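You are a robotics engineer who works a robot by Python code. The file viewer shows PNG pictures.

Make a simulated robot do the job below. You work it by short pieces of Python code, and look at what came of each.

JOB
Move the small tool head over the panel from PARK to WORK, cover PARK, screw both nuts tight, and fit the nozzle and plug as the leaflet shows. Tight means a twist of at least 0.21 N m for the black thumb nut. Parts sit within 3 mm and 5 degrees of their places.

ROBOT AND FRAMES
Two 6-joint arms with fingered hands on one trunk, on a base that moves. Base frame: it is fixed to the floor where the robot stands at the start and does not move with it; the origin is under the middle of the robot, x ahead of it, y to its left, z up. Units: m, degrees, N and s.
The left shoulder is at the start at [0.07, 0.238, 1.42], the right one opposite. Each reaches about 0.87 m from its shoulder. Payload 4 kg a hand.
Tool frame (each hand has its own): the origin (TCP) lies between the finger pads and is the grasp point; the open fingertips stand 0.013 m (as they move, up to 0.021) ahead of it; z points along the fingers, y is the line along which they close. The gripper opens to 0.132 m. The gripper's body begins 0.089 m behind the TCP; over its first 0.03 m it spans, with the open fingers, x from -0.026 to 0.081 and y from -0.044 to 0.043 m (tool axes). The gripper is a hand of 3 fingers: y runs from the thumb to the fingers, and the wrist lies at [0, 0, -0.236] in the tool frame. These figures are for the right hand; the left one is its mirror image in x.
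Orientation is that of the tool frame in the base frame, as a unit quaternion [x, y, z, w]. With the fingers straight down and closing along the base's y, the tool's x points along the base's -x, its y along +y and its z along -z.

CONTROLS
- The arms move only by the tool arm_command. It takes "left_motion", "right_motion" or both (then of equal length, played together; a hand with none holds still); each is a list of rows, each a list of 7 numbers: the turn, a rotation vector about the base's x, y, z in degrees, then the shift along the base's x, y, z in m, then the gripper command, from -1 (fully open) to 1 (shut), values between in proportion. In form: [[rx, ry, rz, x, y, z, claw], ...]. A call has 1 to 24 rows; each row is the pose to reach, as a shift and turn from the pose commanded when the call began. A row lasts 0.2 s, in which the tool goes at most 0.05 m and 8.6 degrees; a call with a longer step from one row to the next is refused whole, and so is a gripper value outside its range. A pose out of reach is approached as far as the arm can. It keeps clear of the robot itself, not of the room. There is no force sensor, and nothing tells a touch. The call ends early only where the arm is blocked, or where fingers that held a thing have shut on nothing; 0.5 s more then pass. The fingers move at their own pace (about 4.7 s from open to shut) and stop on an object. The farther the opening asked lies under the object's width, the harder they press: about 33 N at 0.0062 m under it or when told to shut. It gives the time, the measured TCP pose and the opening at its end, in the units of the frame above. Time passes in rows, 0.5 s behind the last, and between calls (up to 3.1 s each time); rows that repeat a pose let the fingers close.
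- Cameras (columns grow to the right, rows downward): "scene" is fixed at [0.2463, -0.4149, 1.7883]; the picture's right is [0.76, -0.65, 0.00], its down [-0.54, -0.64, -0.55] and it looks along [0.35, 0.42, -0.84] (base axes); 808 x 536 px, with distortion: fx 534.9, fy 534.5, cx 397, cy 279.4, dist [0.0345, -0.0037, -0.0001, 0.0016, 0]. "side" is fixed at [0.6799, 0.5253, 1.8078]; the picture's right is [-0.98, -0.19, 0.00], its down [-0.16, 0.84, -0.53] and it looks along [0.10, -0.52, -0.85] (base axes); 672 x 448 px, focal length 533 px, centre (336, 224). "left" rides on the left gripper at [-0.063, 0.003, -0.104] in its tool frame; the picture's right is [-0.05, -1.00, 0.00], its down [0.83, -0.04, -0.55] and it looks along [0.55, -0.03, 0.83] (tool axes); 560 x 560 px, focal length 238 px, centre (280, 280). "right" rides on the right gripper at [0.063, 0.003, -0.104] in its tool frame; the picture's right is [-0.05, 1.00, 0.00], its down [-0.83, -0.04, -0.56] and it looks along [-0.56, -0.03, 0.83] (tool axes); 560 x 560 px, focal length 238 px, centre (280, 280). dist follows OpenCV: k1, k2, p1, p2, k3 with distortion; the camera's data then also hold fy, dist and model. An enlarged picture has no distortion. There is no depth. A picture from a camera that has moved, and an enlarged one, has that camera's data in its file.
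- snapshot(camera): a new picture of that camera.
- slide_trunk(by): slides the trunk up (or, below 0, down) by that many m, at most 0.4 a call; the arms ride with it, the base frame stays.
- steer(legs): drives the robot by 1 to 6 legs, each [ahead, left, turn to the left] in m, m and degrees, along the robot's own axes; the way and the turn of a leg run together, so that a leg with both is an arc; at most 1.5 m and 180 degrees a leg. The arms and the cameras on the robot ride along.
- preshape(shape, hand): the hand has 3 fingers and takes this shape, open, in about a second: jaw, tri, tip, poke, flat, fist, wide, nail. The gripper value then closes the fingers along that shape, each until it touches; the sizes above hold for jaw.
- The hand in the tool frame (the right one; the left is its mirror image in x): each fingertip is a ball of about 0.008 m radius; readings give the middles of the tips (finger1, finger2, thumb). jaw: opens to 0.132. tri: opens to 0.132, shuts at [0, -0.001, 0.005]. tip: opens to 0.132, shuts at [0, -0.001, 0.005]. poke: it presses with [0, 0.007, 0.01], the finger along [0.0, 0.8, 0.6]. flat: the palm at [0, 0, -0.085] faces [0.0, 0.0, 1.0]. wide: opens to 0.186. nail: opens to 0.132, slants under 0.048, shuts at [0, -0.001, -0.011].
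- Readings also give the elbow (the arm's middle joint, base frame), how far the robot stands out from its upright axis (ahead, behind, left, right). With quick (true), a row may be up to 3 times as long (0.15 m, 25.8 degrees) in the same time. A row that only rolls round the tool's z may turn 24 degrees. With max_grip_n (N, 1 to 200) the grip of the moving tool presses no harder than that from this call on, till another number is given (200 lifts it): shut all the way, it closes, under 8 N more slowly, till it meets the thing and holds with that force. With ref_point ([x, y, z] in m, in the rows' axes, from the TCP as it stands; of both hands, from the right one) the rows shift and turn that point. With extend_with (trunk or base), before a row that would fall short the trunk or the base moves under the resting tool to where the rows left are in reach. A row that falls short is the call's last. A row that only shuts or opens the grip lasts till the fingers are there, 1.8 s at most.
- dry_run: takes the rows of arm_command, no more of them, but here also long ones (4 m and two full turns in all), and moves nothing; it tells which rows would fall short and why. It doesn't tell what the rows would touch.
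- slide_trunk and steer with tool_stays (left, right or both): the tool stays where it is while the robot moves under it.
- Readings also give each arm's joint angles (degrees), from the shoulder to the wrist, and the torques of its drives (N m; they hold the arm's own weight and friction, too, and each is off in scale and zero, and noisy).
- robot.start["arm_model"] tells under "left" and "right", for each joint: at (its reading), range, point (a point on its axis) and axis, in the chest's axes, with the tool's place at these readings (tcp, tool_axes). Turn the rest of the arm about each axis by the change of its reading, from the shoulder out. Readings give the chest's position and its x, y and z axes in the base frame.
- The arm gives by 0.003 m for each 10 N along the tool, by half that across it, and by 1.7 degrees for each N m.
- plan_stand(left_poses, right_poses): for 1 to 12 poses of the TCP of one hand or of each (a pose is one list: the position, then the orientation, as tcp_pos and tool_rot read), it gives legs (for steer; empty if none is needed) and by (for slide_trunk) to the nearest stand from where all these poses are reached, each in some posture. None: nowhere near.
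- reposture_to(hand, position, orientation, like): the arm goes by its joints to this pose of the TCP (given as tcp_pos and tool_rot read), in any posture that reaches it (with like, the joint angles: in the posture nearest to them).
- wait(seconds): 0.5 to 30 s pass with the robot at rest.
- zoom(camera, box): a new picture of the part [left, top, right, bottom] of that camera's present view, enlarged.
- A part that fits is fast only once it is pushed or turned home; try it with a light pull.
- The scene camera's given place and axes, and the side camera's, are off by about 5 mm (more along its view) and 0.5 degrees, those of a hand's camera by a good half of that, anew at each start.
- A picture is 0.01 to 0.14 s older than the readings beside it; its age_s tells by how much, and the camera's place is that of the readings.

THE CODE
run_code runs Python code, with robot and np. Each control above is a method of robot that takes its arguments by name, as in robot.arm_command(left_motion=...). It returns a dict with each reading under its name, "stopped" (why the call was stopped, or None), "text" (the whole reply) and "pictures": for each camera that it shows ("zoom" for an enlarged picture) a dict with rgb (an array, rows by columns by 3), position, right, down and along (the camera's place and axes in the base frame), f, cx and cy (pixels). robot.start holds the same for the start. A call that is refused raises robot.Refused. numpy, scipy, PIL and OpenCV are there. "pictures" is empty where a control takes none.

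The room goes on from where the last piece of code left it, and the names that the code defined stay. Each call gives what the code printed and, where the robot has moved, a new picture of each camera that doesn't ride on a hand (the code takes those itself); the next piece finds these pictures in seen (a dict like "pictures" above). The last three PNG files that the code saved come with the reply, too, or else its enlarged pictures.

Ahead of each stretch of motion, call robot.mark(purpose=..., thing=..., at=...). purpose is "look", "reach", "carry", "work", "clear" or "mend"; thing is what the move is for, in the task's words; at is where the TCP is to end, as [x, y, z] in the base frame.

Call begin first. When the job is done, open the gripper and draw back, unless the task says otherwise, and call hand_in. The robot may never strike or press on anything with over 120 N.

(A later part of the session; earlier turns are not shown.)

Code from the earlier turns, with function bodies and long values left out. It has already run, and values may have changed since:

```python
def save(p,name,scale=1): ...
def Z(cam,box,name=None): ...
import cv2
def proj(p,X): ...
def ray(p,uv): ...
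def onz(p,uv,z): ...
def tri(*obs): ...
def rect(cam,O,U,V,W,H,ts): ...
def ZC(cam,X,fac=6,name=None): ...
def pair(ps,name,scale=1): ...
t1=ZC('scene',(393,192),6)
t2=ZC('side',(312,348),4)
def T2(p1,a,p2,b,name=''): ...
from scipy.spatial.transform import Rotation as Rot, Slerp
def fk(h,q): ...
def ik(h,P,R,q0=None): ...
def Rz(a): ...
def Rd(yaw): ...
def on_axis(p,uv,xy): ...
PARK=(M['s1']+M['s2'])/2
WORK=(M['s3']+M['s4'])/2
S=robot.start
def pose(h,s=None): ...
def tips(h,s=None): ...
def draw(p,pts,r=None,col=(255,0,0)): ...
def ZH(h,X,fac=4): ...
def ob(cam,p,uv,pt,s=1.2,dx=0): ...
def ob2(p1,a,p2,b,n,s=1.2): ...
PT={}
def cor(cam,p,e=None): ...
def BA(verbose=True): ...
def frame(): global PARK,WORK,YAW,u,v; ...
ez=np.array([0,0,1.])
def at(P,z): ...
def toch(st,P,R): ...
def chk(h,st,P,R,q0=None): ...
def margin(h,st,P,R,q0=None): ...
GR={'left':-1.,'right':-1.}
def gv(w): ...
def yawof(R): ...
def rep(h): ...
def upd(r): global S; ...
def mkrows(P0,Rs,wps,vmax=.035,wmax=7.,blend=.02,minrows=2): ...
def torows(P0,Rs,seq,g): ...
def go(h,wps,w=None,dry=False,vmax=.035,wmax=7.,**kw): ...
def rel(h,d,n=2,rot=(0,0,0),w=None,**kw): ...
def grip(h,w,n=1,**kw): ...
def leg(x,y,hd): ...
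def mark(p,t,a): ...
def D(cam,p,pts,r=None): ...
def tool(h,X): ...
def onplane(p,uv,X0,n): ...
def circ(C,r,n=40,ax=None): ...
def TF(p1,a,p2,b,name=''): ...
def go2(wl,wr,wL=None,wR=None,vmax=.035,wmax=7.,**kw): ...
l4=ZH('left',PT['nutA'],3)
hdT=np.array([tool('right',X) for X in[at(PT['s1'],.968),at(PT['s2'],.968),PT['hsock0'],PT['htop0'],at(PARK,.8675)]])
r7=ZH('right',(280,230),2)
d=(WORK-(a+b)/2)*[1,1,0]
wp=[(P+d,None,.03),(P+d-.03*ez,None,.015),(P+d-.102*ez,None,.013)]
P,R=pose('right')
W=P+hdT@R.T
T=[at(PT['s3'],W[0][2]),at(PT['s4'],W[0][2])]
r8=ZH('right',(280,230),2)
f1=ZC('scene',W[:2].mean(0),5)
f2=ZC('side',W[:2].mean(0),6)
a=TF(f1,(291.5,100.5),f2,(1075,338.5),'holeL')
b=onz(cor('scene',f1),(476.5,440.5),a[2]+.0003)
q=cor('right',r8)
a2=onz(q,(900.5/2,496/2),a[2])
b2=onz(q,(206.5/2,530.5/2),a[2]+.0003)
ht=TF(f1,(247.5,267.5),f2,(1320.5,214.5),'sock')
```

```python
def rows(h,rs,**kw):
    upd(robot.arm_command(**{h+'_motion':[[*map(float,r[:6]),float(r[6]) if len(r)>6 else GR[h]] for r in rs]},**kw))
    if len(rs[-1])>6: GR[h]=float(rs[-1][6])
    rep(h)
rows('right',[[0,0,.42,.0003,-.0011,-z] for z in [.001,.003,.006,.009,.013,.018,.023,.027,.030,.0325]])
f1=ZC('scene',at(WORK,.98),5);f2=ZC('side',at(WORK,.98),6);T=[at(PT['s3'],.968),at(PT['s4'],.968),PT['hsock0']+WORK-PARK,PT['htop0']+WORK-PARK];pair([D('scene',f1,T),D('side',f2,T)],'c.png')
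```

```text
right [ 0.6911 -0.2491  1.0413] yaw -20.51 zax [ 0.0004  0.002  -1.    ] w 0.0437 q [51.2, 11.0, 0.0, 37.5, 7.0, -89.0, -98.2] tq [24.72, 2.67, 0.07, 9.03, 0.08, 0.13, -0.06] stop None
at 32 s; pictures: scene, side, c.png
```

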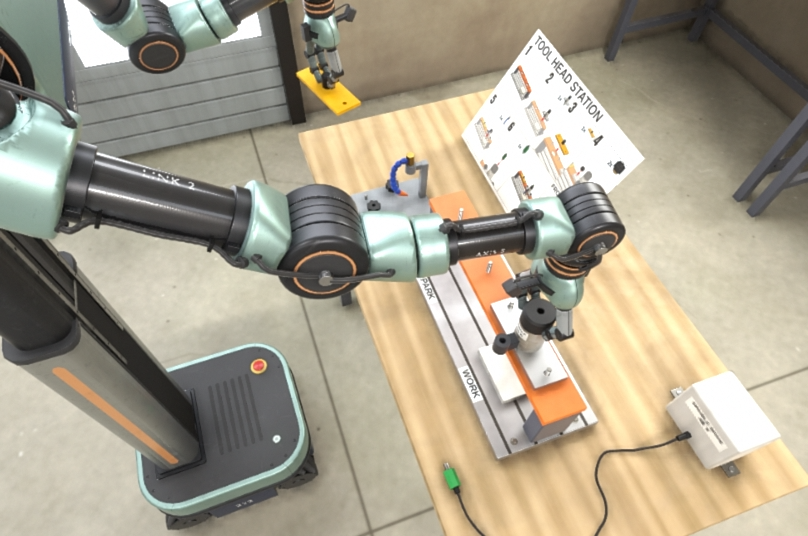

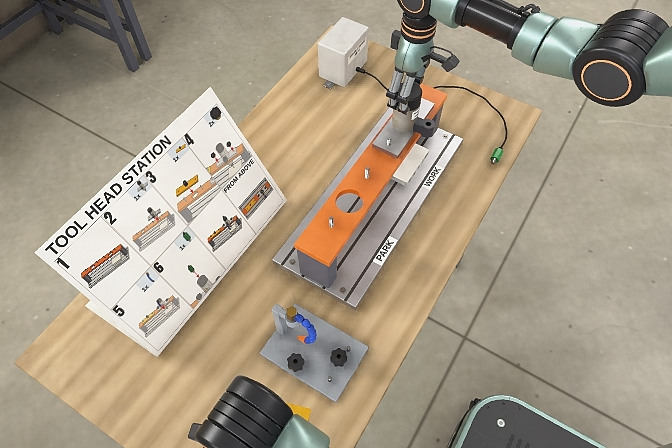

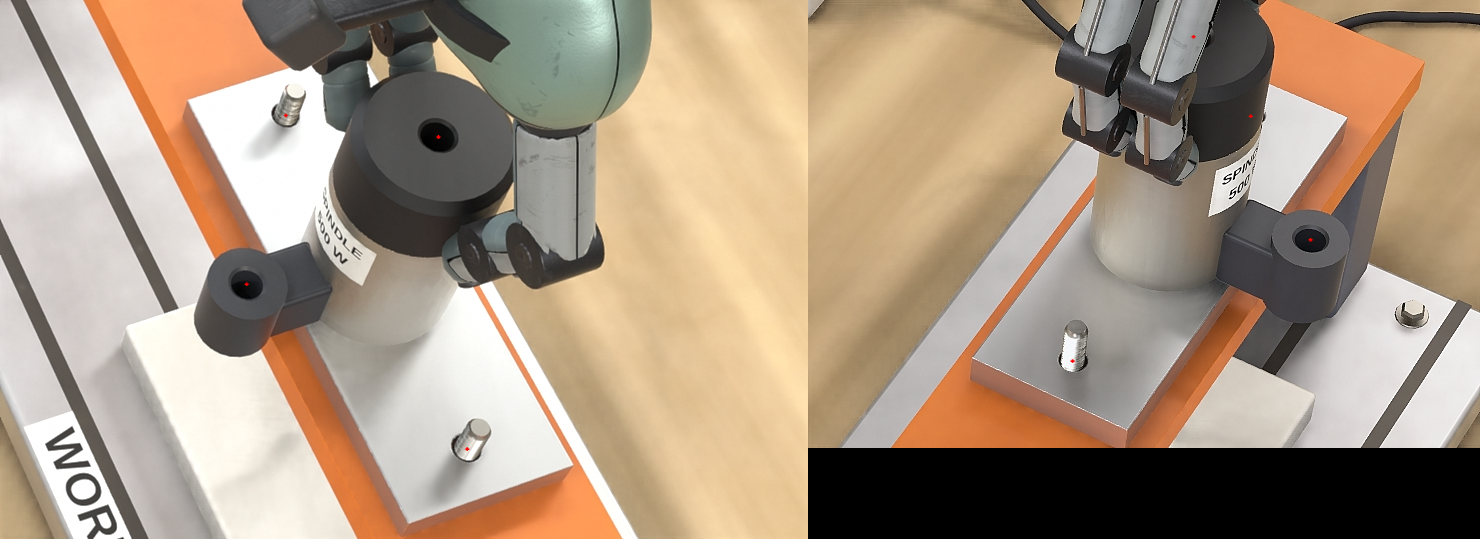

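```python
pc=np.array([.468,-.317,.838])
def Rh(az,pitch=0):
    z=np.array([np.cos(np.radians(az)),np.sin(np.radians(az)),0]);x=-ez;y=np.cross(z,x);R=np.stack([x,y,z],1)
    return Rot.from_rotvec(y*np.radians(pitch)).as_matrix()@R
LP2=[('park',at(PARK,1.04),Rd(YAW)),('park',at(PARK,.985),Rd(YAW)),('nA',at(PT['nutA'],.85),Rd(YAW-45)),('nB',at(PT['nutB'],.85),Rd(YAW-90)),('nAup',at(PT['nutA'],1.04),Rd(YAW-45)),
('s3',at(PT['s3'],1.02),Rd(YAW-45)),('s3',at(PT['s3'],.98),Rd(YAW-135)),('s4',at(PT['s4'],1.02),Rd(YAW-45)),('s4',at(PT['s4'],.98),Rd(YAW-135)),('over',at(WORK,1.095),Rd(YAW-45)),('front',at(WORK-.1*u,1.03),Rd(YAW-45)),
('noz',at(PT['noz0'],.965),Rd(YAW)),('nozp',at(WORK-.052*u,1.04),Rd(YAW)),('nozfront',at(WORK-.13*u,1.04),Rd(YAW)),('nozmid',at(PARK-.11*u,1.03),Rd(YAW)),('plug',pc,Rd(YAW-90))]
for st in [[.165,0,-37.5],[.165,0,-58],[.13,0,-55],[.15,.05,-58],[.18,.08,-62],[.2,.12,-66]]:
    s=st+[1.488]
    print(st,[(n,int(margin('left',s,P,R))) for n,P,R in LP2],chk('left',s,at(WORK,1.1),Rh(YAW-90),[20,10,0,80,80,-50,0]))
```

```text
[0.165, 0, -37.5] [('park', 6), ('park', 15), ('nA', 18), ('nB', 9), ('nAup', -2), ('s3', 12), ('s3', 18), ('s4', 6), ('s4', 9), ('over', 4), ('front', -17), ('noz', 19), ('nozp', 6), ('nozfront', -48), ('nozmid', 4), ('plug', -93)] (array([ 19.3653,  12.3321,   0.    ,  55.9851, 104.3131, -80.5736, -13.9772]), np.float64(2.8511435440361254e-13))
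[0.165, 0, -58] [('park', 29), ('park', 27), ('nA', 19), ('nB', 11), ('nAup', -188), ('s3', 10), ('s3', 16), ('s4', 9), ('s4', 16), ('over', -24), ('front', 1), ('noz', -16), ('nozp', 2), ('nozfront', -3), ('nozmid', 11), ('plug', 9)] (array([ -7.7312,  37.1384,   0.    ,  73.6992, 139.7023, -64.9474, -22.6226]), np.float64(1.6811858806602892e-13))
[0.13, 0, -55] [('park', 26), ('park', 24), ('nA', 16), ('nB', 6), ('nAup', -143), ('s3', 11), ('s3', 17), ('s4', 13), ('s4', 17), ('over', -8), ('front', 2), ('noz', 18), ('nozp', 3), ('nozfront', 0), ('nozmid', 34), ('plug', 13)] (array([  3.3671,  33.9209,   0.    ,  62.7973, 132.3209, -72.4103, -19.8755]), np.float64(2.3846722538729296e-09))
[0.15, 0.05, -58] [('park', 22), ('park', 25), ('nA', 19), ('nB', 11), ('nAup', -158), ('s3', 10), ('s3', 17), ('s4', 15), ('s4', 15), ('over', -4), ('front', 3), ('noz', 11), ('nozp', 4), ('nozfront', 0), ('nozmid', 34), ('plug', 11)] (array([  2.6709,  31.7855,   0.    ,  66.1113, 131.1766, -66.8222, -18.9704]), np.float64(1.8279725457521743e-11))
[0.18, 0.08, -62] [('park', 25), ('park', 27), ('nA', 22), ('nB', 15), ('nAup', -185), ('s3', 9), ('s3', 16), ('s4', 14), ('s4', 16), ('over', -11), ('front', 3), ('noz', -24), ('nozp', 3), ('nozfront', 0), ('nozmid', 34), ('plug', 9)] (array([ -3.1221,  32.4025,   0.    ,  73.0387, 134.492 , -59.7218, -20.0174]), np.float64(1.949815959431128e-09))
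[0.2, 0.12, -66] [('park', 25), ('park', 27), ('nA', 23), ('nB', 18), ('nAup', -182), ('s3', 9), ('s3', 16), ('s4', 15), ('s4', 15), ('over', -6), ('front', 3), ('noz', -41), ('nozp', 4), ('nozfront', 1), ('nozmid', 29), ('plug', 6)] (array([ -4.7434,  31.9485,   0.    ,  75.4855, 135.8988, -54.5379, -20.824 ]), np.float64(6.266711380600294e-15))
at 32 s; pictures: none, as the robot has not moved
```

```python
LP2+= [('nAup2',at(PT['nutA'],.92),Rd(YAW-45)),('mid',at(PARK+.14*v-.11*u,1.0),Rd(YAW-45)),('nozup',at(PT['noz0'],1.0),Rd(YAW)),('nozf2',at(WORK-.10*u,1.04),Rd(YAW))]
for st in [[.15,0,-41],[.15,.01,-44],[.16,.04,-45],[.14,-.01,-43],[.17,.06,-47]]:
    s=st+[1.488]
    print(st,[(n,int(margin('left',s,P,R))) for n,P,R in LP2])
```

```text
[0.15, 0, -41] [('park', 8), ('park', 17), ('nA', 17), ('nB', 8), ('nAup', -29), ('s3', 11), ('s3', 18), ('s4', 13), ('s4', 11), ('over', 2), ('front', 7), ('noz', 18), ('nozp', 7), ('nozfront', -4), ('nozmid', 7), ('plug', -50), ('nAup2', 22), ('mid', 29), ('nozup', 20), ('nozf2', 6)]
[0.15, 0.01, -44] [('park', 9), ('park', 17), ('nA', 18), ('nB', 9), ('nAup', -54), ('s3', 10), ('s3', 17), ('s4', 14), ('s4', 11), ('over', 2), ('front', 6), ('noz', 19), ('nozp', 6), ('nozfront', 4), ('nozmid', 10), ('plug', -31), ('nAup2', 23), ('mid', 30), ('nozup', 21), ('nozf2', 5)]
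[0.16, 0.04, -45] [('park', 8), ('park', 16), ('nA', 19), ('nB', 11), ('nAup', -47), ('s3', 11), ('s3', 18), ('s4', 12), ('s4', 9), ('over', 3), ('front', 8), ('noz', 21), ('nozp', 8), ('nozfront', -2), ('nozmid', 6), ('plug', -38), ('nAup2', 24), ('mid', 31), ('nozup', 22), ('nozf2', 6)]
[0.14, -0.01, -43] [('park', 10), ('park', 18), ('nA', 16), ('nB', 6), ('nAup', -50), ('s3', 10), ('s3', 17), ('s4', 15), ('s4', 12), ('over', 1), ('front', 5), ('noz', 18), ('nozp', 6), ('nozfront', 4), ('nozmid', 12), ('plug', -24), ('nAup2', 22), ('mid', 29), ('nozup', 20), ('nozf2', 4)]
[0.17, 0.06, -47] [('park', 7), ('park', 16), ('nA', 20), ('nB', 13), ('nAup', -56), ('s3', 11), ('s3', 18), ('s4', 11), ('s4', 8), ('over', 3), ('front', 8), ('noz', 22), ('nozp', 8), ('nozfront', -5), ('nozmid', 6), ('plug', -40), ('nAup2', 25), ('mid', 31), ('nozup', 24), ('nozf2', 7)]
at 32 s; pictures: none, as the robot has not moved
```

```python
rel('right',(0,0,-.002),1)
stL=[.15,.01,-43.];b=S['robot x, y, heading']
Ph=Rz(b[2])@[.49,-.22,1.05]+[b[0],b[1],0]
mark('clear','tool head',Ph)
grip('right',.075,1)
Pl=Rz(b[2])@(Rz(stL[2]).T@(at(PARK,1.04)-[stL[0],stL[1],0]))+[b[0],b[1],0];Yl=YAW-stL[2]+b[2]
P,R=pose('right')
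go2([(Pl,Rd(Yl))],[(at(P-.01*u,1.085),None),(at(P-.07*u,1.085),None),(Ph,None)])
f1=ZC('scene',at(WORK,1.0),5);f2=ZC('side',at(WORK,1.0),6);pair([D('scene',f1,T),D('side',f2,T)],'a.png')
t3=ZC('side',(PT['nutA']+PT['nutB'])/2,6);t4=ZC('scene',(PT['nutA']+PT['nutB'])/2,6)
mark('carry','cover',at(PARK,.985))
upd(robot.steer(legs=[leg(*stL)]));print(S['robot x, y, heading'],S['stopped']);rep('left')
l5=ZH('left',(280,260),1.6);save(D('left',l5,[PT['s1'],PT['s2'],at(PT['s1'],.958),at(PT['s2'],.958)]),'b.png',2)
e1=ZC('scene',at(PARK,1.01),5);e2=ZC('side',at(PARK,1.01),5);pair([e1,e2],'c.png')
```

```text
right [ 0.6911 -0.249   1.0412] yaw -20.51 zax [ 0.0027  0.0036 -1.    ] w 0.0437 q [51.4, 11.0, 0.0, 37.1, 7.1, -88.7, -98.3] tq [23.5, 1.66, 0.0, 8.16, 0.04, -0.02, -0.05] stop None
right [ 0.6917 -0.249   1.0392] yaw -20.51 zax [ 0.0023  0.0016 -1.    ] w 0.0751 q [52.1, 10.9, 0.0, 35.4, 6.8, -87.7, -98.4] tq [18.59, 2.24, 0.12, 5.61, -0.04, 0.12, -0.05] stop None
[[0.0115, 0.0452, 0.0053], [-0.0125, 0.0455, 0.0051], [0.0002, -0.0471, 0.0048]]
left [0.7892 0.498  1.0407] yaw 2.06 zax [ 0.002 -0.002 -1.   ] w 0.0151 q [14.8, 25.2, 0.0, 91.6, 25.5, -105.9, 112.8] tq [8.91, 8.8, 0.11, 4.28, -0.05, 0.0, -0.05] stop None
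right [ 0.5824 -0.0706  1.0508] yaw -20.51 zax [ 0.0004  0.002  -1.    ] w 0.0751 q [15.5, -3.3, 0.0, 98.3, -3.3, -113.6, -90.0] tq [11.26, -0.71, 0.19, 5.38, 0.08, 0.08, 0.01] stop None
[0.1496, 0.0087, -43.1] None
left [ 0.7671 -0.0438  1.0413] yaw -21.20 zax [-0.0004 -0.002  -1.    ] w 0.0151 q [14.8, 25.3, 0.0, 91.6, 25.5, -106.0, 112.8] tq [8.54, 9.18, 0.01, 4.81, 0.08, -0.01, 0.03] stop None
at 40 s; pictures: scene, side, a.png, b.png, c.png
```

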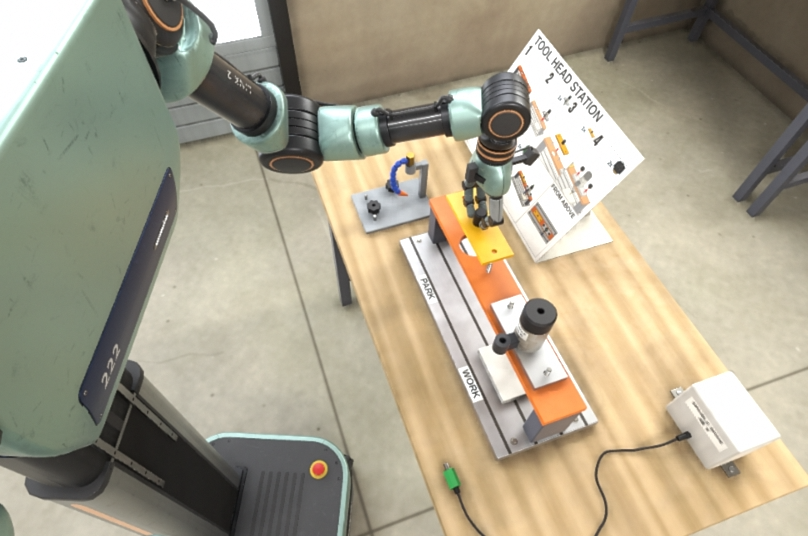

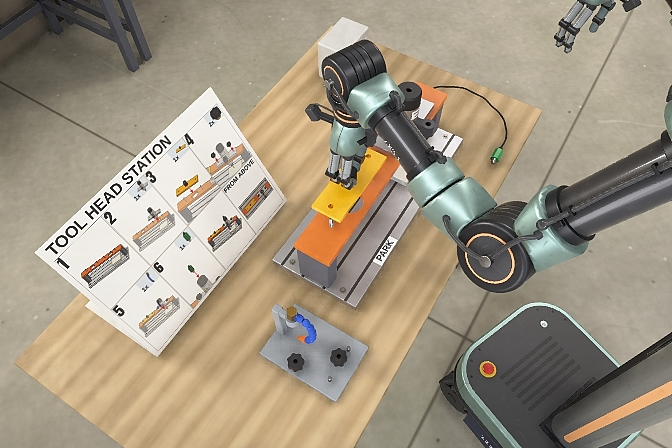

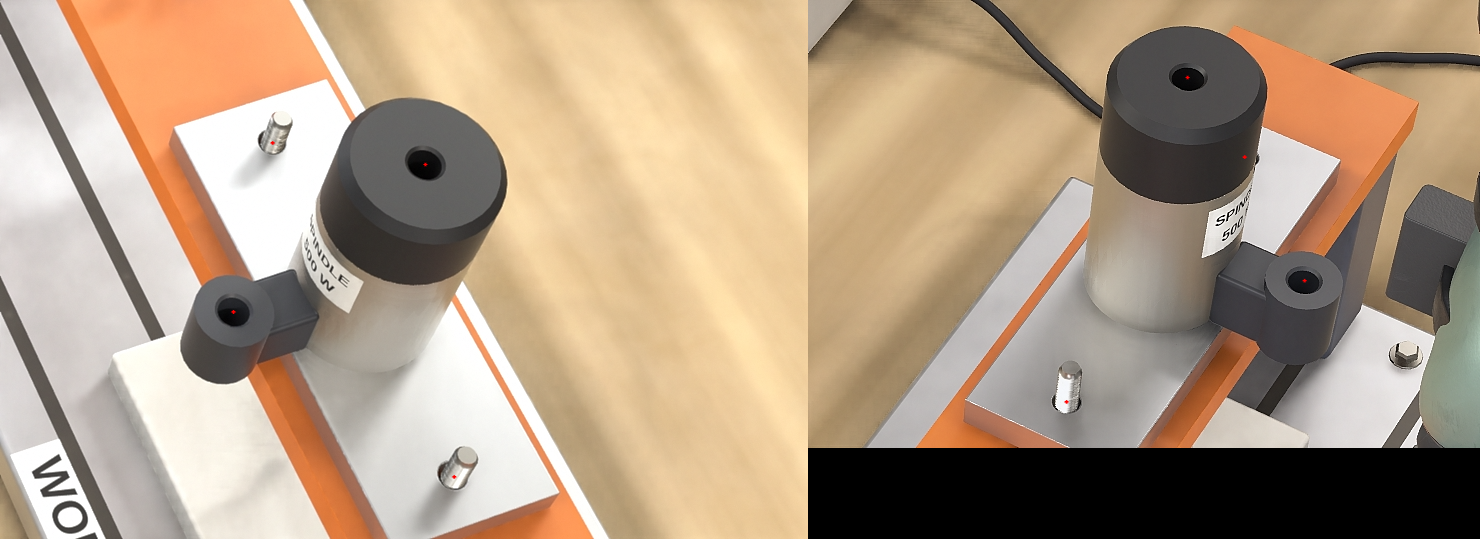

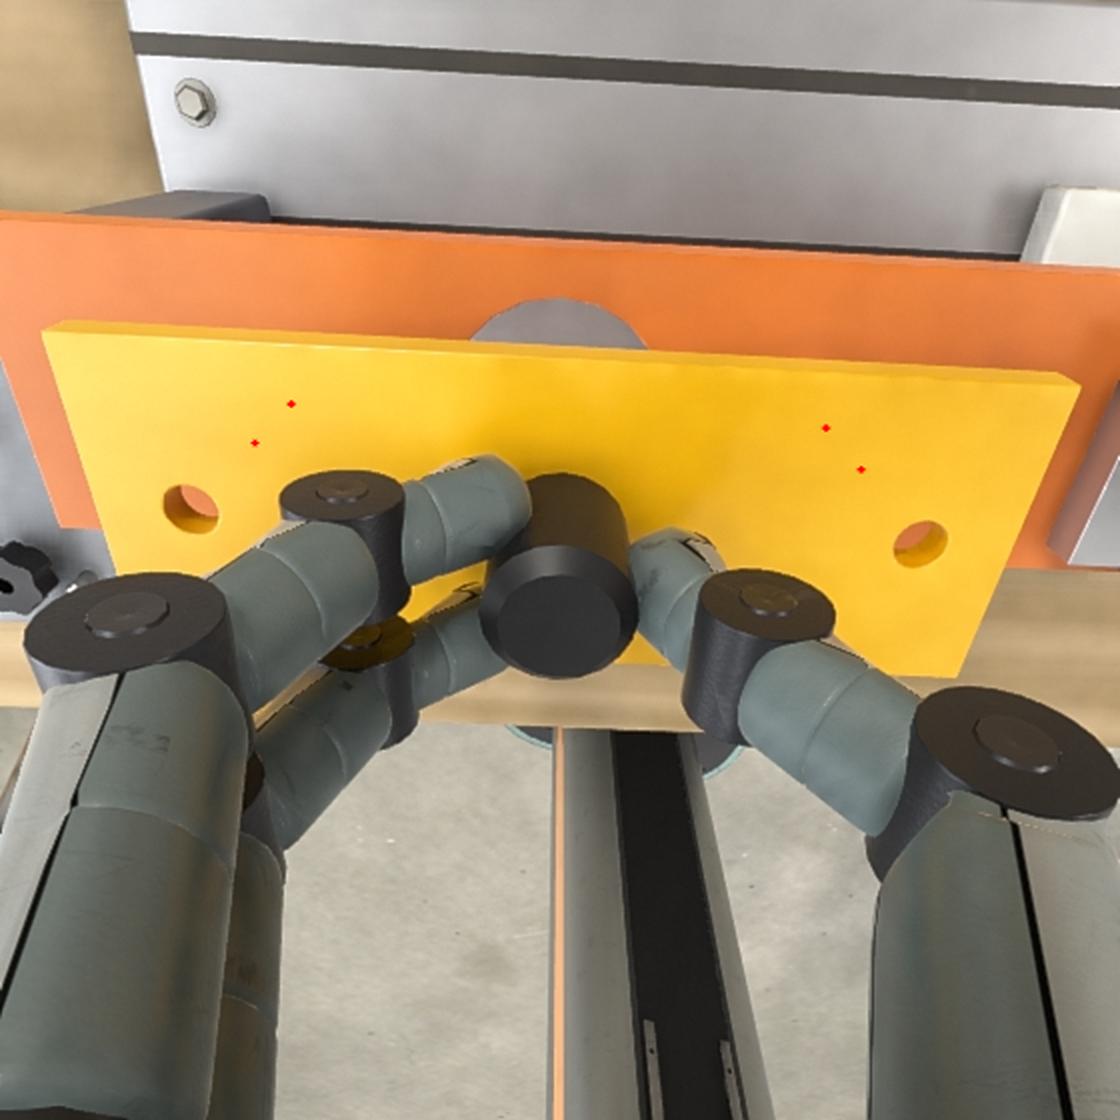

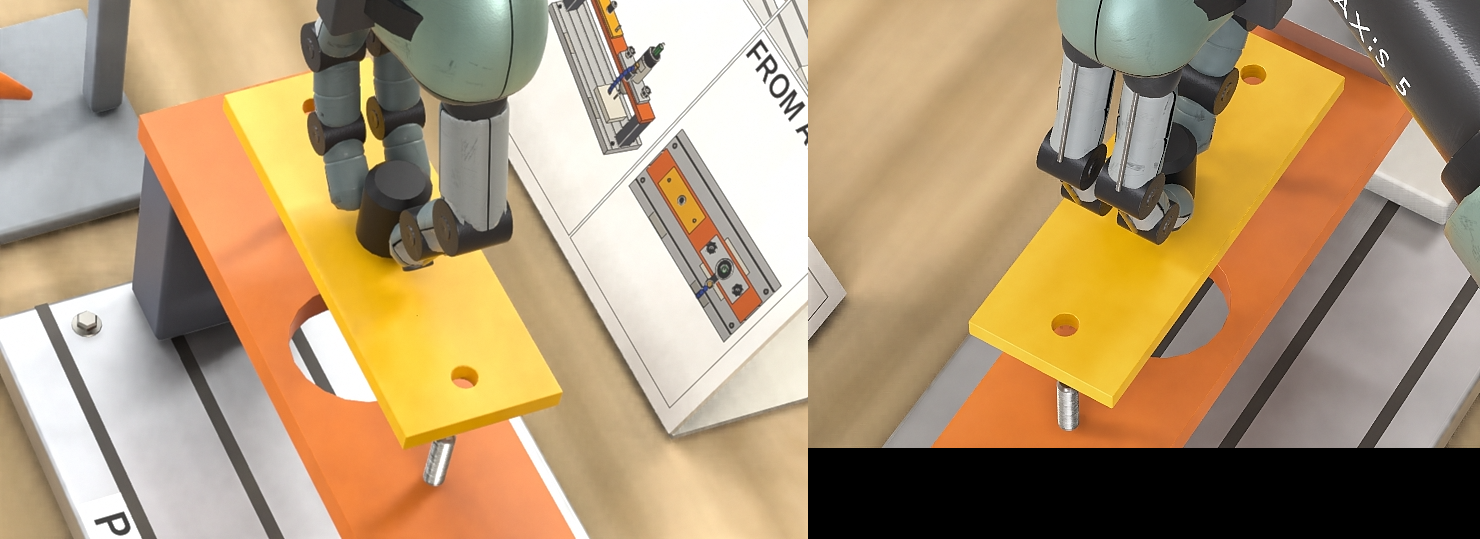

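```python
HS=TF(f1,(233,312),f2,(1303.5,281),'socket');HT=TF(f1,(425.5,163.5),f2,(1188.5,77.5),'top')
b=TF(e1,(464.5,377),e2,(1252.5,74),'holeR')
cA=TF(e1,(223,95),e2,(1112,394),'c1');cB=TF(e1,(404,438),e2,(1344,78),'c4')
a=onz(cor('side',e2),(1065-808,324.5),b[2]+(cA[2]-cB[2])*.8);print(a,np.linalg.norm(a-b))
print('fixed',PT['s1']-a,PT['s2']-b,np.degrees(np.arctan2(-(cA-cB)[0],(cA-cB)[1])))
q=cor('left',l5);print('hand',PT['s1']-onz(q,(191/2,508.5/2),a[2]),PT['s2']-onz(q,(920.5/2,544/2),b[2]))
```

```text
socket [ 0.6411 -0.2298  0.9956] [0.0, 0.0]
top [ 0.6898 -0.2482  1.0622] [0.0003, 0.0003]
holeR [ 0.7447 -0.1059  1.0204] [0.0, 0.0]
c1 [0.7698 0.0435 1.0209] [0.0004, 0.0004]
c4 [ 0.7105 -0.1105  1.02  ] [0.0003, 0.0003]
[0.7918 0.0181 1.0212] 0.1326429200185053
fixed [-0.0006  0.0006 -0.0364] [-0.0003  0.001  -0.0357] -21.049031763700075
hand [-0.001   0.0018 -0.0364] [-0.0004 -0.0008 -0.0357]
at 40 s; pictures: none, as the robot has not moved
```

```python
rows('left',[[0,0,.25,-.0005,.0007,-z] for z in [.007,.016,.023,.027,.030,.033,.037,.043,.049,.054,.0575]])
e1=ZC('scene',at(PARK,.98),5);e2=ZC('side',at(PARK,.98),5);T=[PT[n]+PARK-WORK for n in['cc1','cc2','cc3','cc4','knob0']];pair([D('scene',e1,T),D('side',e2,T)],'a.png')
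def topview(cam,p,C,half=.03,n=600):
    g=np.stack(np.meshgrid(np.linspace(-half,half,n),np.linspace(-half,half,n)),-1)
    X=C-g[...,:1]*v-g[...,1:]*u;q=proj(cor(cam,p),X).astype('float32')
    return {'rgb':cv2.remap(p['rgb'].astype('uint8'),q[...,0],q[...,1],cv2.INTER_CUBIC)}
pair([topview('side',t3,PT['nutA']),topview('scene',t4,PT['nutA']),topview('left',l4,PT['nutB'])],'b.png')
c=np.r_[circ(PT['nutA'],.017),circ(PT['nutA']-[0,0,.014],.017)]
pair([D('scene',t4,c),D('side',t3,c)],'c.png',1.3)
```

```text
left [ 0.7678 -0.0428  0.9855] yaw -21.20 zax [-0.0004 -0.002  -1.    ] w 0.0151 q [13.3, 22.3, 0.0, 84.0, 21.9, -97.5, 109.8] tq [8.03, 7.64, -0.03, 3.93, 0.04, 0.04, -0.02] stop None
at 42 s; pictures: scene, side, a.png, b.png, c.png
```

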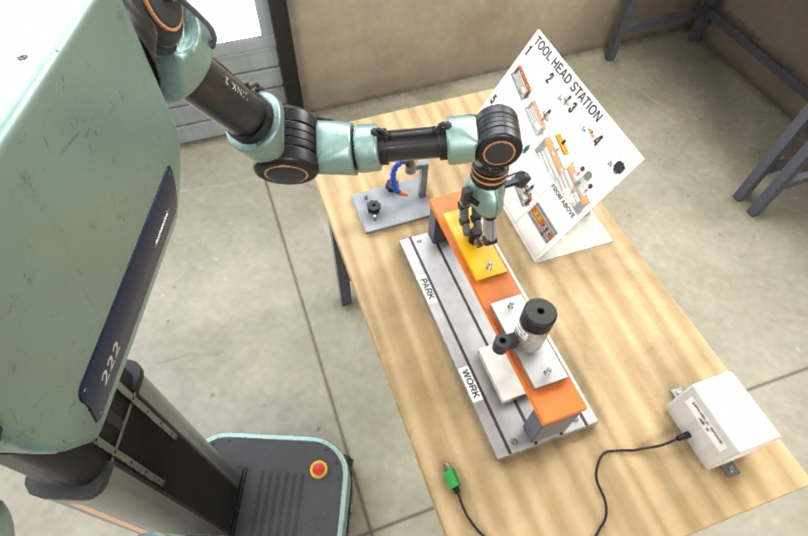

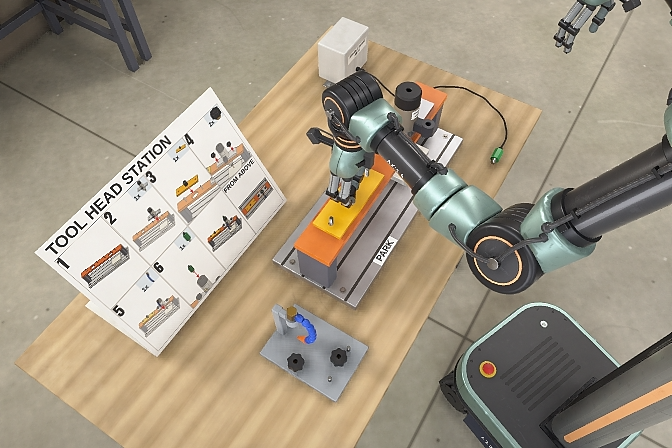

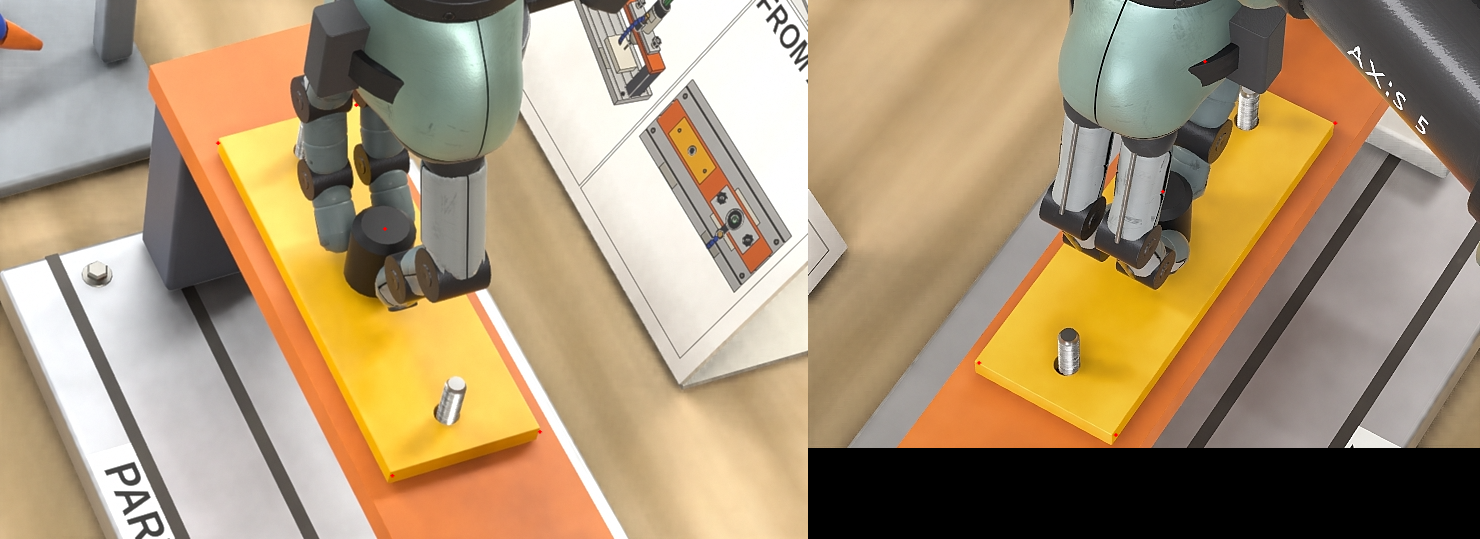

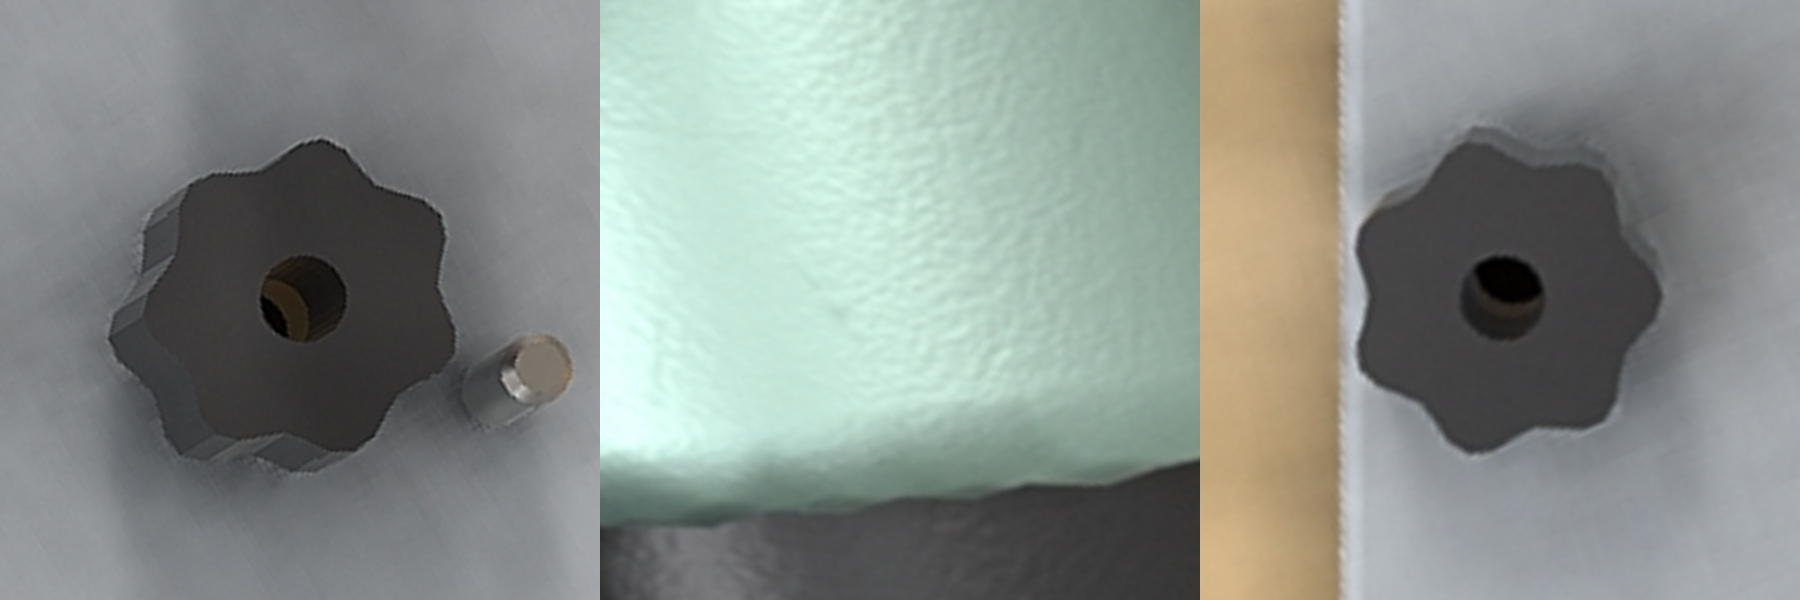

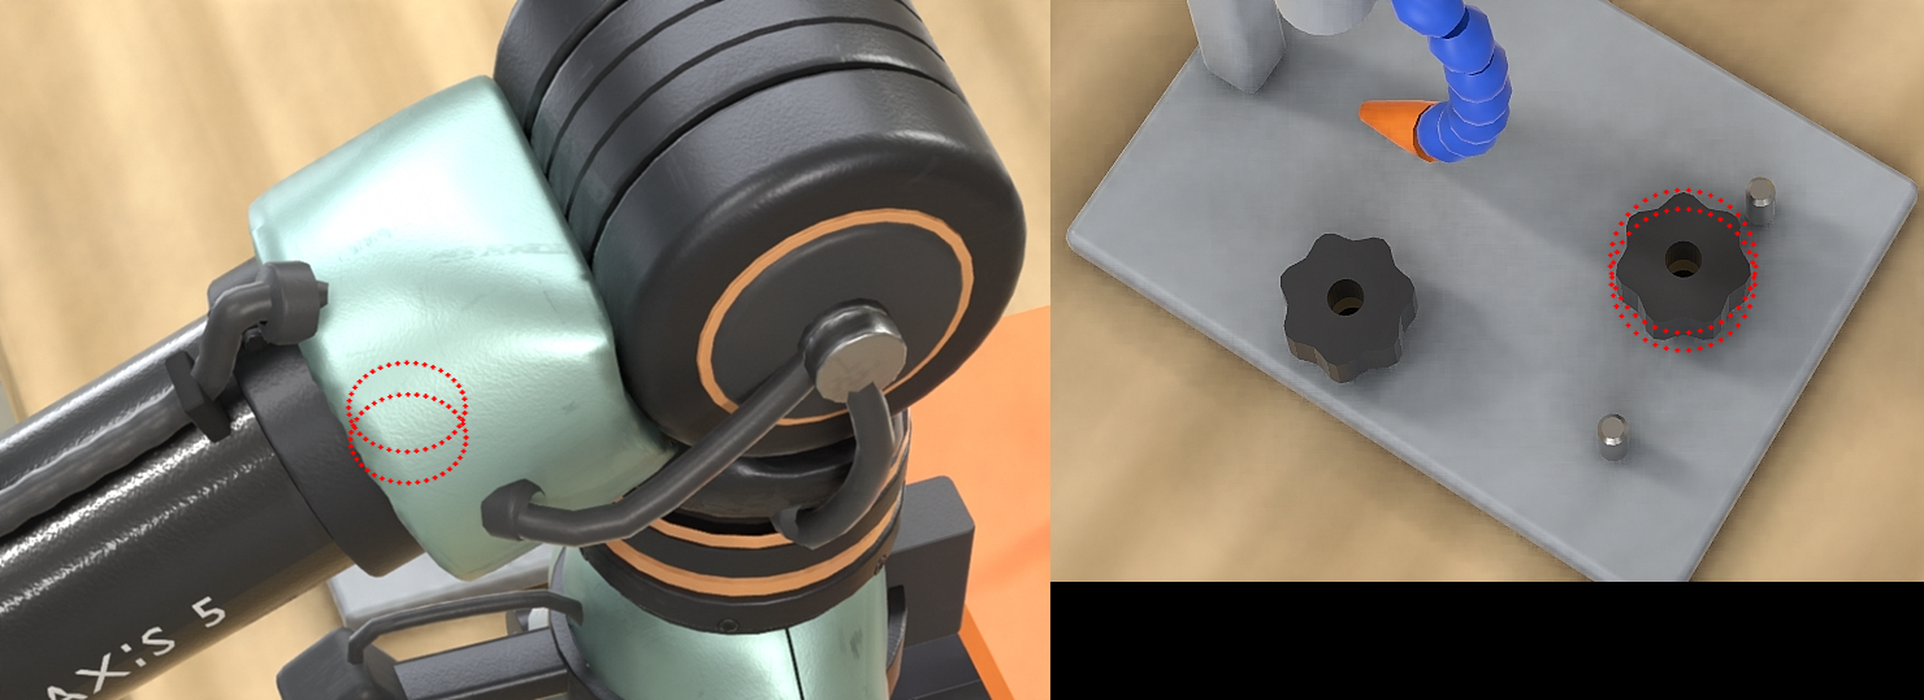

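```python
for a,b in [((306,11),(1268,30)),((337,3),(1232,14)),((304,84),(1281,64)),((318,103),(1267,89))]:
    X=TF(e1,a,e2,b);print(tool('left',X))
P,R=pose('left')
b1=ZC('scene',P+.12*ez,5);b2=ZC('side',P+.12*ez,5)
def box(lo,hi): return np.array([[x,y,z] for x in(lo[0],hi[0]) for y in(lo[1],hi[1]) for z in(lo[2],hi[2])])
pair([b1,b2],'a.png',1.3)
q=cor('scene',t1);N0=PT['noz0']
hose=np.array([onplane(q,uv,N0,v) for uv in[(468,83),(434,102),(413,131),(404,163),(404,194),(406,221),(415,245),(431,264),(460,278),(492,288)]])
print(np.c_[(hose-N0)@u,hose[:,2]])
print('holder top',on_axis(q,(509,107),N0),'bot',on_axis(q,(508,143),N0))
print('tray',TF(t1,(152,288),t2,(1240,440)))
```

```text
[ 0.7299 -0.0223  1.123 ] [0.0017, 0.0017]
[ 0.0427  0.0051 -0.1376]
 [ 0.7416 -0.0263  1.1227] [0.0027, 0.0027]
[ 0.0303  0.0057 -0.1372]
 [ 0.7255 -0.0299  1.0968] [0.0016, 0.0016]
[ 0.0441 -0.0035 -0.1113]
 [ 0.731  -0.0308  1.0826] [0.0003, 0.0003]
[ 0.0386 -0.0023 -0.0971]
[[-0.015   0.9595]
 [-0.0277  0.9543]
 [-0.0356  0.9425]
 [-0.0389  0.9275]
 [-0.0388  0.9114]
 [-0.038   0.8969]
 [-0.0343  0.8827]
 [-0.0278  0.8699]
 [-0.0159  0.8578]
 [-0.0026  0.8473]]
holder top [0.823  0.2029 0.9429] bot [0.8232 0.2027 0.9247]
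 [0.7287 0.3028 0.8281] [0.0002, 0.0002]
tray [0.7287 0.3028 0.8281]
at 42 s; pictures: a.png
```

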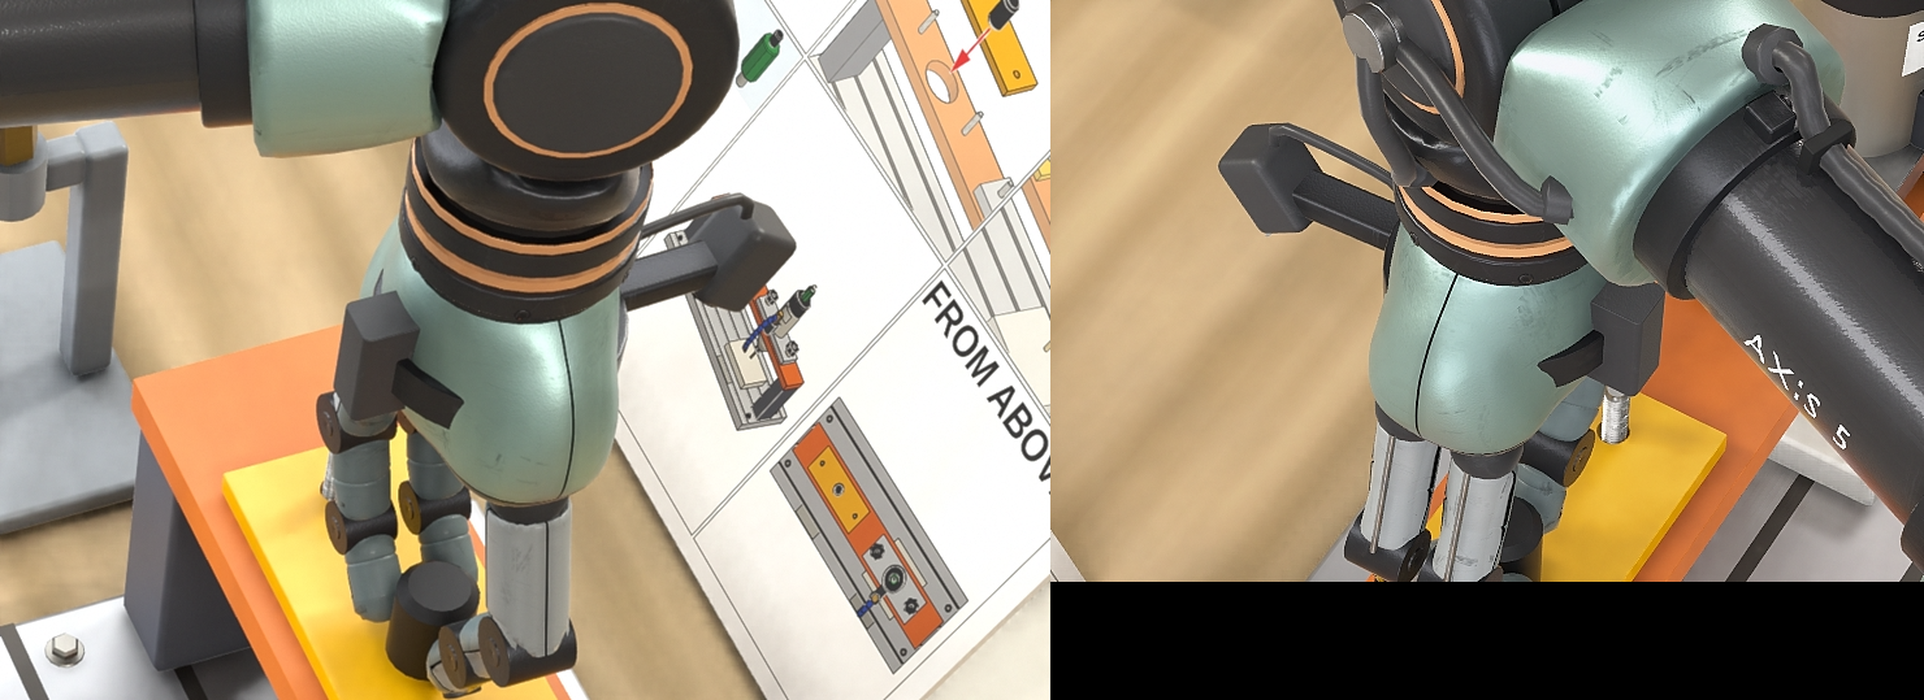

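```python
def seg(a,b,r,n=6): return [np.r_[np.array(a)+(np.array(b)-np.array(a))*t,r] for t in np.linspace(0,1,n)]
def handS(w):
    yt=w/2+.0085;out=[]
    t=(yt-.014)/(.0353-.014);pip=np.array([.0412,-.0447])+t*np.array([.0104,-.0058]);dip=np.array([.0292,-.0139])+t*np.array([.0175,-.0041])
    for x in(-.012,.012): out+=seg((x,yt,.005),(x,*dip),.0085)+seg((x,*dip),(x,*pip),.0098)+seg((x,*pip),(x,.03,-.095),.011)
    t=(yt+.001-.0183)/(.0365-.0183);pip=np.array([-.047,-.044])+t*np.array([-.0085,-.0045]);dip=np.array([-.0272,-.0156])+t*np.array([-.0152,-.003])
    out+=seg((0,-yt-.001,.005),(0,*dip),.0085)+seg((0,*dip),(0,*pip),.0098)+seg((0,*pip),(0,-.03,-.095),.011)
    out+=seg((0,-.02,-.113),(0,.02,-.113),.027)+seg((0,0,-.14),(0,0,-.19),.036)+seg((-.03,0,-.115),(-.068,0,-.11),.014)+seg((.039,0,-.112),(.039,0,-.135),.008)+[np.array([0,0,-.236,.06])]
    return np.array(out)
def trayS(noz=True):
    o=seg(at(PT['pin1'],.83),at(PT['pin1'],.844),.0037)+seg(at(PT['pin2'],.83),at(PT['pin2'],.844),.0037)+seg(at(N0+.034*u,.83),at(N0+.034*u,.936),.0105,14)+seg(at(N0,.928),at(N0,.938),.014)
    if noz: o+=seg(at(N0,.945),at(N0,.966),.011)+[np.r_[h,.0082] for h in hose]
    return np.array(o)
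def headS(): return np.array(seg(at(HT,.97),at(HT,1.05),.026,25)+seg(at(HS,.975),at(HS,.988),.014))
def clear(P,R,w,O):
    H=handS(w);C=P+H[:,:3]@R.T;d=np.linalg.norm(C[:,None]-O[None,:,:3],axis=2)-H[:,3:]-O[None,:,3];i,j=np.unravel_index(d.argmin(),d.shape);return round(d.min()*1000,1),int(i),int(j)
for nm,ps in[('nutA',[35,45,50,56,65]),('nutB',[60,70,77,85,95])]:
    for psi in ps: print(nm,psi,min(clear(at(PT[nm],z),Rd(YAW+psi),.04,trayS()) for z in np.arange(.85,.96,.005)))
print([(psi,clear(at(PT['s3'],.99),Rd(YAW+psi),.038,headS())[0],clear(at(PT['s3'],.99),Rd(YAW+psi),.024,headS())[0]) for psi in[-32,-35,-38,-41,-126,-129,-132,-135]])
nA=PT['nutA'];P,R=pose('left')
wp=[(at(P,1.022),None,.02),(at(PARK+.12*v-.09*u,1.015),Rd(YAW+25)),(at(nA-.02*u-.02*v,.95),Rd(YAW+50)),(at(nA,.885),Rd(YAW+56))]
go('left',wp,dry=True);print([clear(p,r,.04,trayS())[0] for p,r in mkrows(P,R,wp)])
```

```text
nutA 35 (np.float64(-2.7), 1, 5)
nutA 45 (np.float64(0.4), 0, 5)
nutA 50 (np.float64(2.6), 0, 5)
nutA 56 (np.float64(5.6), 0, 5)
nutA 65 (np.float64(7.2), 54, 40)
nutB 60 (np.float64(-5.7), 54, 36)
nutB 70 (np.float64(-2.9), 54, 36)
nutB 77 (np.float64(-5.6), 72, 39)
nutB 85 (np.float64(-8.1), 72, 39)
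nutB 95 (np.float64(-8.3), 72, 38)
[(-32, np.float64(-2.0), np.float64(-1.5)), (-35, np.float64(0.7), np.float64(1.0)), (-38, np.float64(3.4), np.float64(3.5)), (-41, np.float64(6.1), np.float64(6.1)), (-126, np.float64(4.9), np.float64(4.6)), (-129, np.float64(2.5), np.float64(2.4)), (-132, np.float64(0.2), np.float64(0.2)), (-135, np.float64(-2.1), np.float64(-2.2))]
14 every row is in reach
left fingertips at the last pose, as now bent (base frame): [[0.74, 0.247, 0.878], [0.72, 0.233, 0.878], [0.748, 0.215, 0.879]]
[np.float64(193.4), np.float64(197.0), np.float64(189.9), np.float64(165.9), np.float64(139.7), np.float64(118.8), np.float64(101.7), np.float64(80.3), np.float64(64.6), np.float64(58.8), np.float64(51.6), np.float64(34.7), np.float64(20.0), np.float64(15.2)]
at 42 s; pictures: scene, side
```

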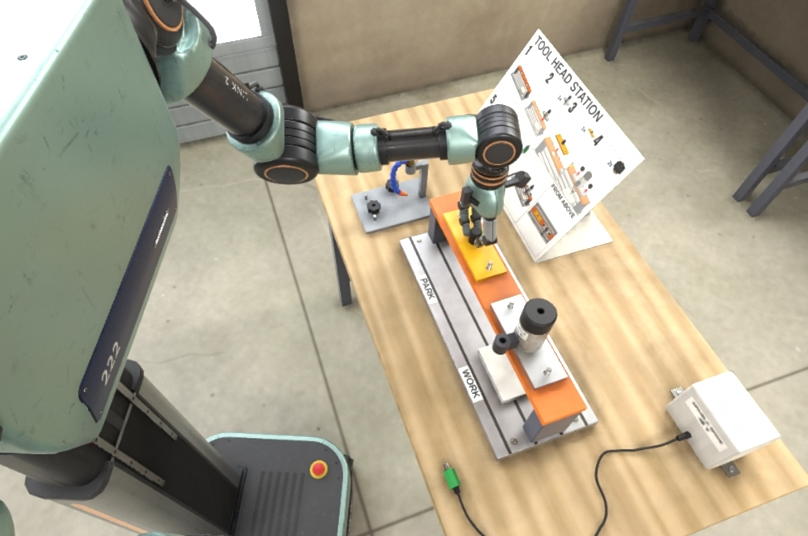

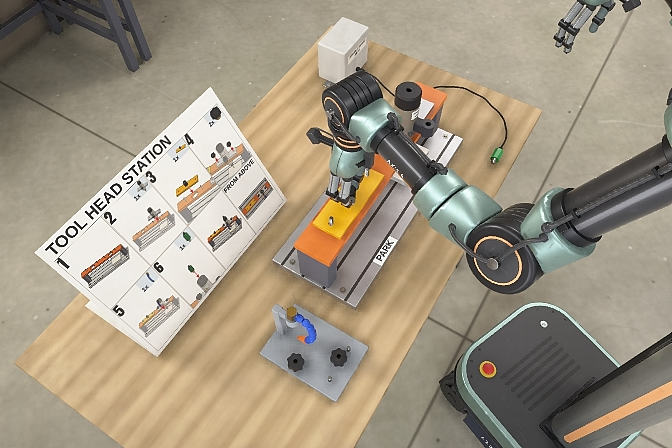

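```python
mark('clear','cover',at(P,1.022))
grip('left',.04,1)
mark('reach','nut',at(nA,.85))
wp[-1]=(at(nA,.88),Rd(YAW+58));go('left',wp)
m1=ZH('left',nA,2.5);save(D('left',m1,[nA,PT['pin1'],PT['pin2']]),'a.png',2)
e1=ZC('scene',at(nA,.9),4);e2=ZC('side',at(nA,.9),4);tl=tips('left');pair([D('scene',e1,tl,.008),D('side',e2,tl,.008)],'b.png')
```

```text
left [ 0.7676 -0.0413  0.9825] yaw -21.20 zax [-0.0004 -0.002  -1.    ] w 0.0392 q [13.4, 22.3, 0.0, 83.7, 22.0, -97.3, 109.7] tq [7.93, 7.98, 0.1, 4.09, -0.05, -0.01, 0.0] stop None
[[-0.0125, 0.0283, 0.0048], [0.0121, 0.0284, 0.0044], [-0.0002, -0.0291, 0.0039]]
left [0.7376 0.2273 0.8799] yaw 37.67 zax [-0.0019  0.0057 -1.    ] w 0.0397 q [-21.6, 50.0, 0.0, 77.7, 54.4, -61.0, 160.3] tq [2.13, 14.23, -0.1, 2.01, -0.14, -0.1, 0.01] stop None
at 47 s; pictures: scene, side, a.png, b.png
```

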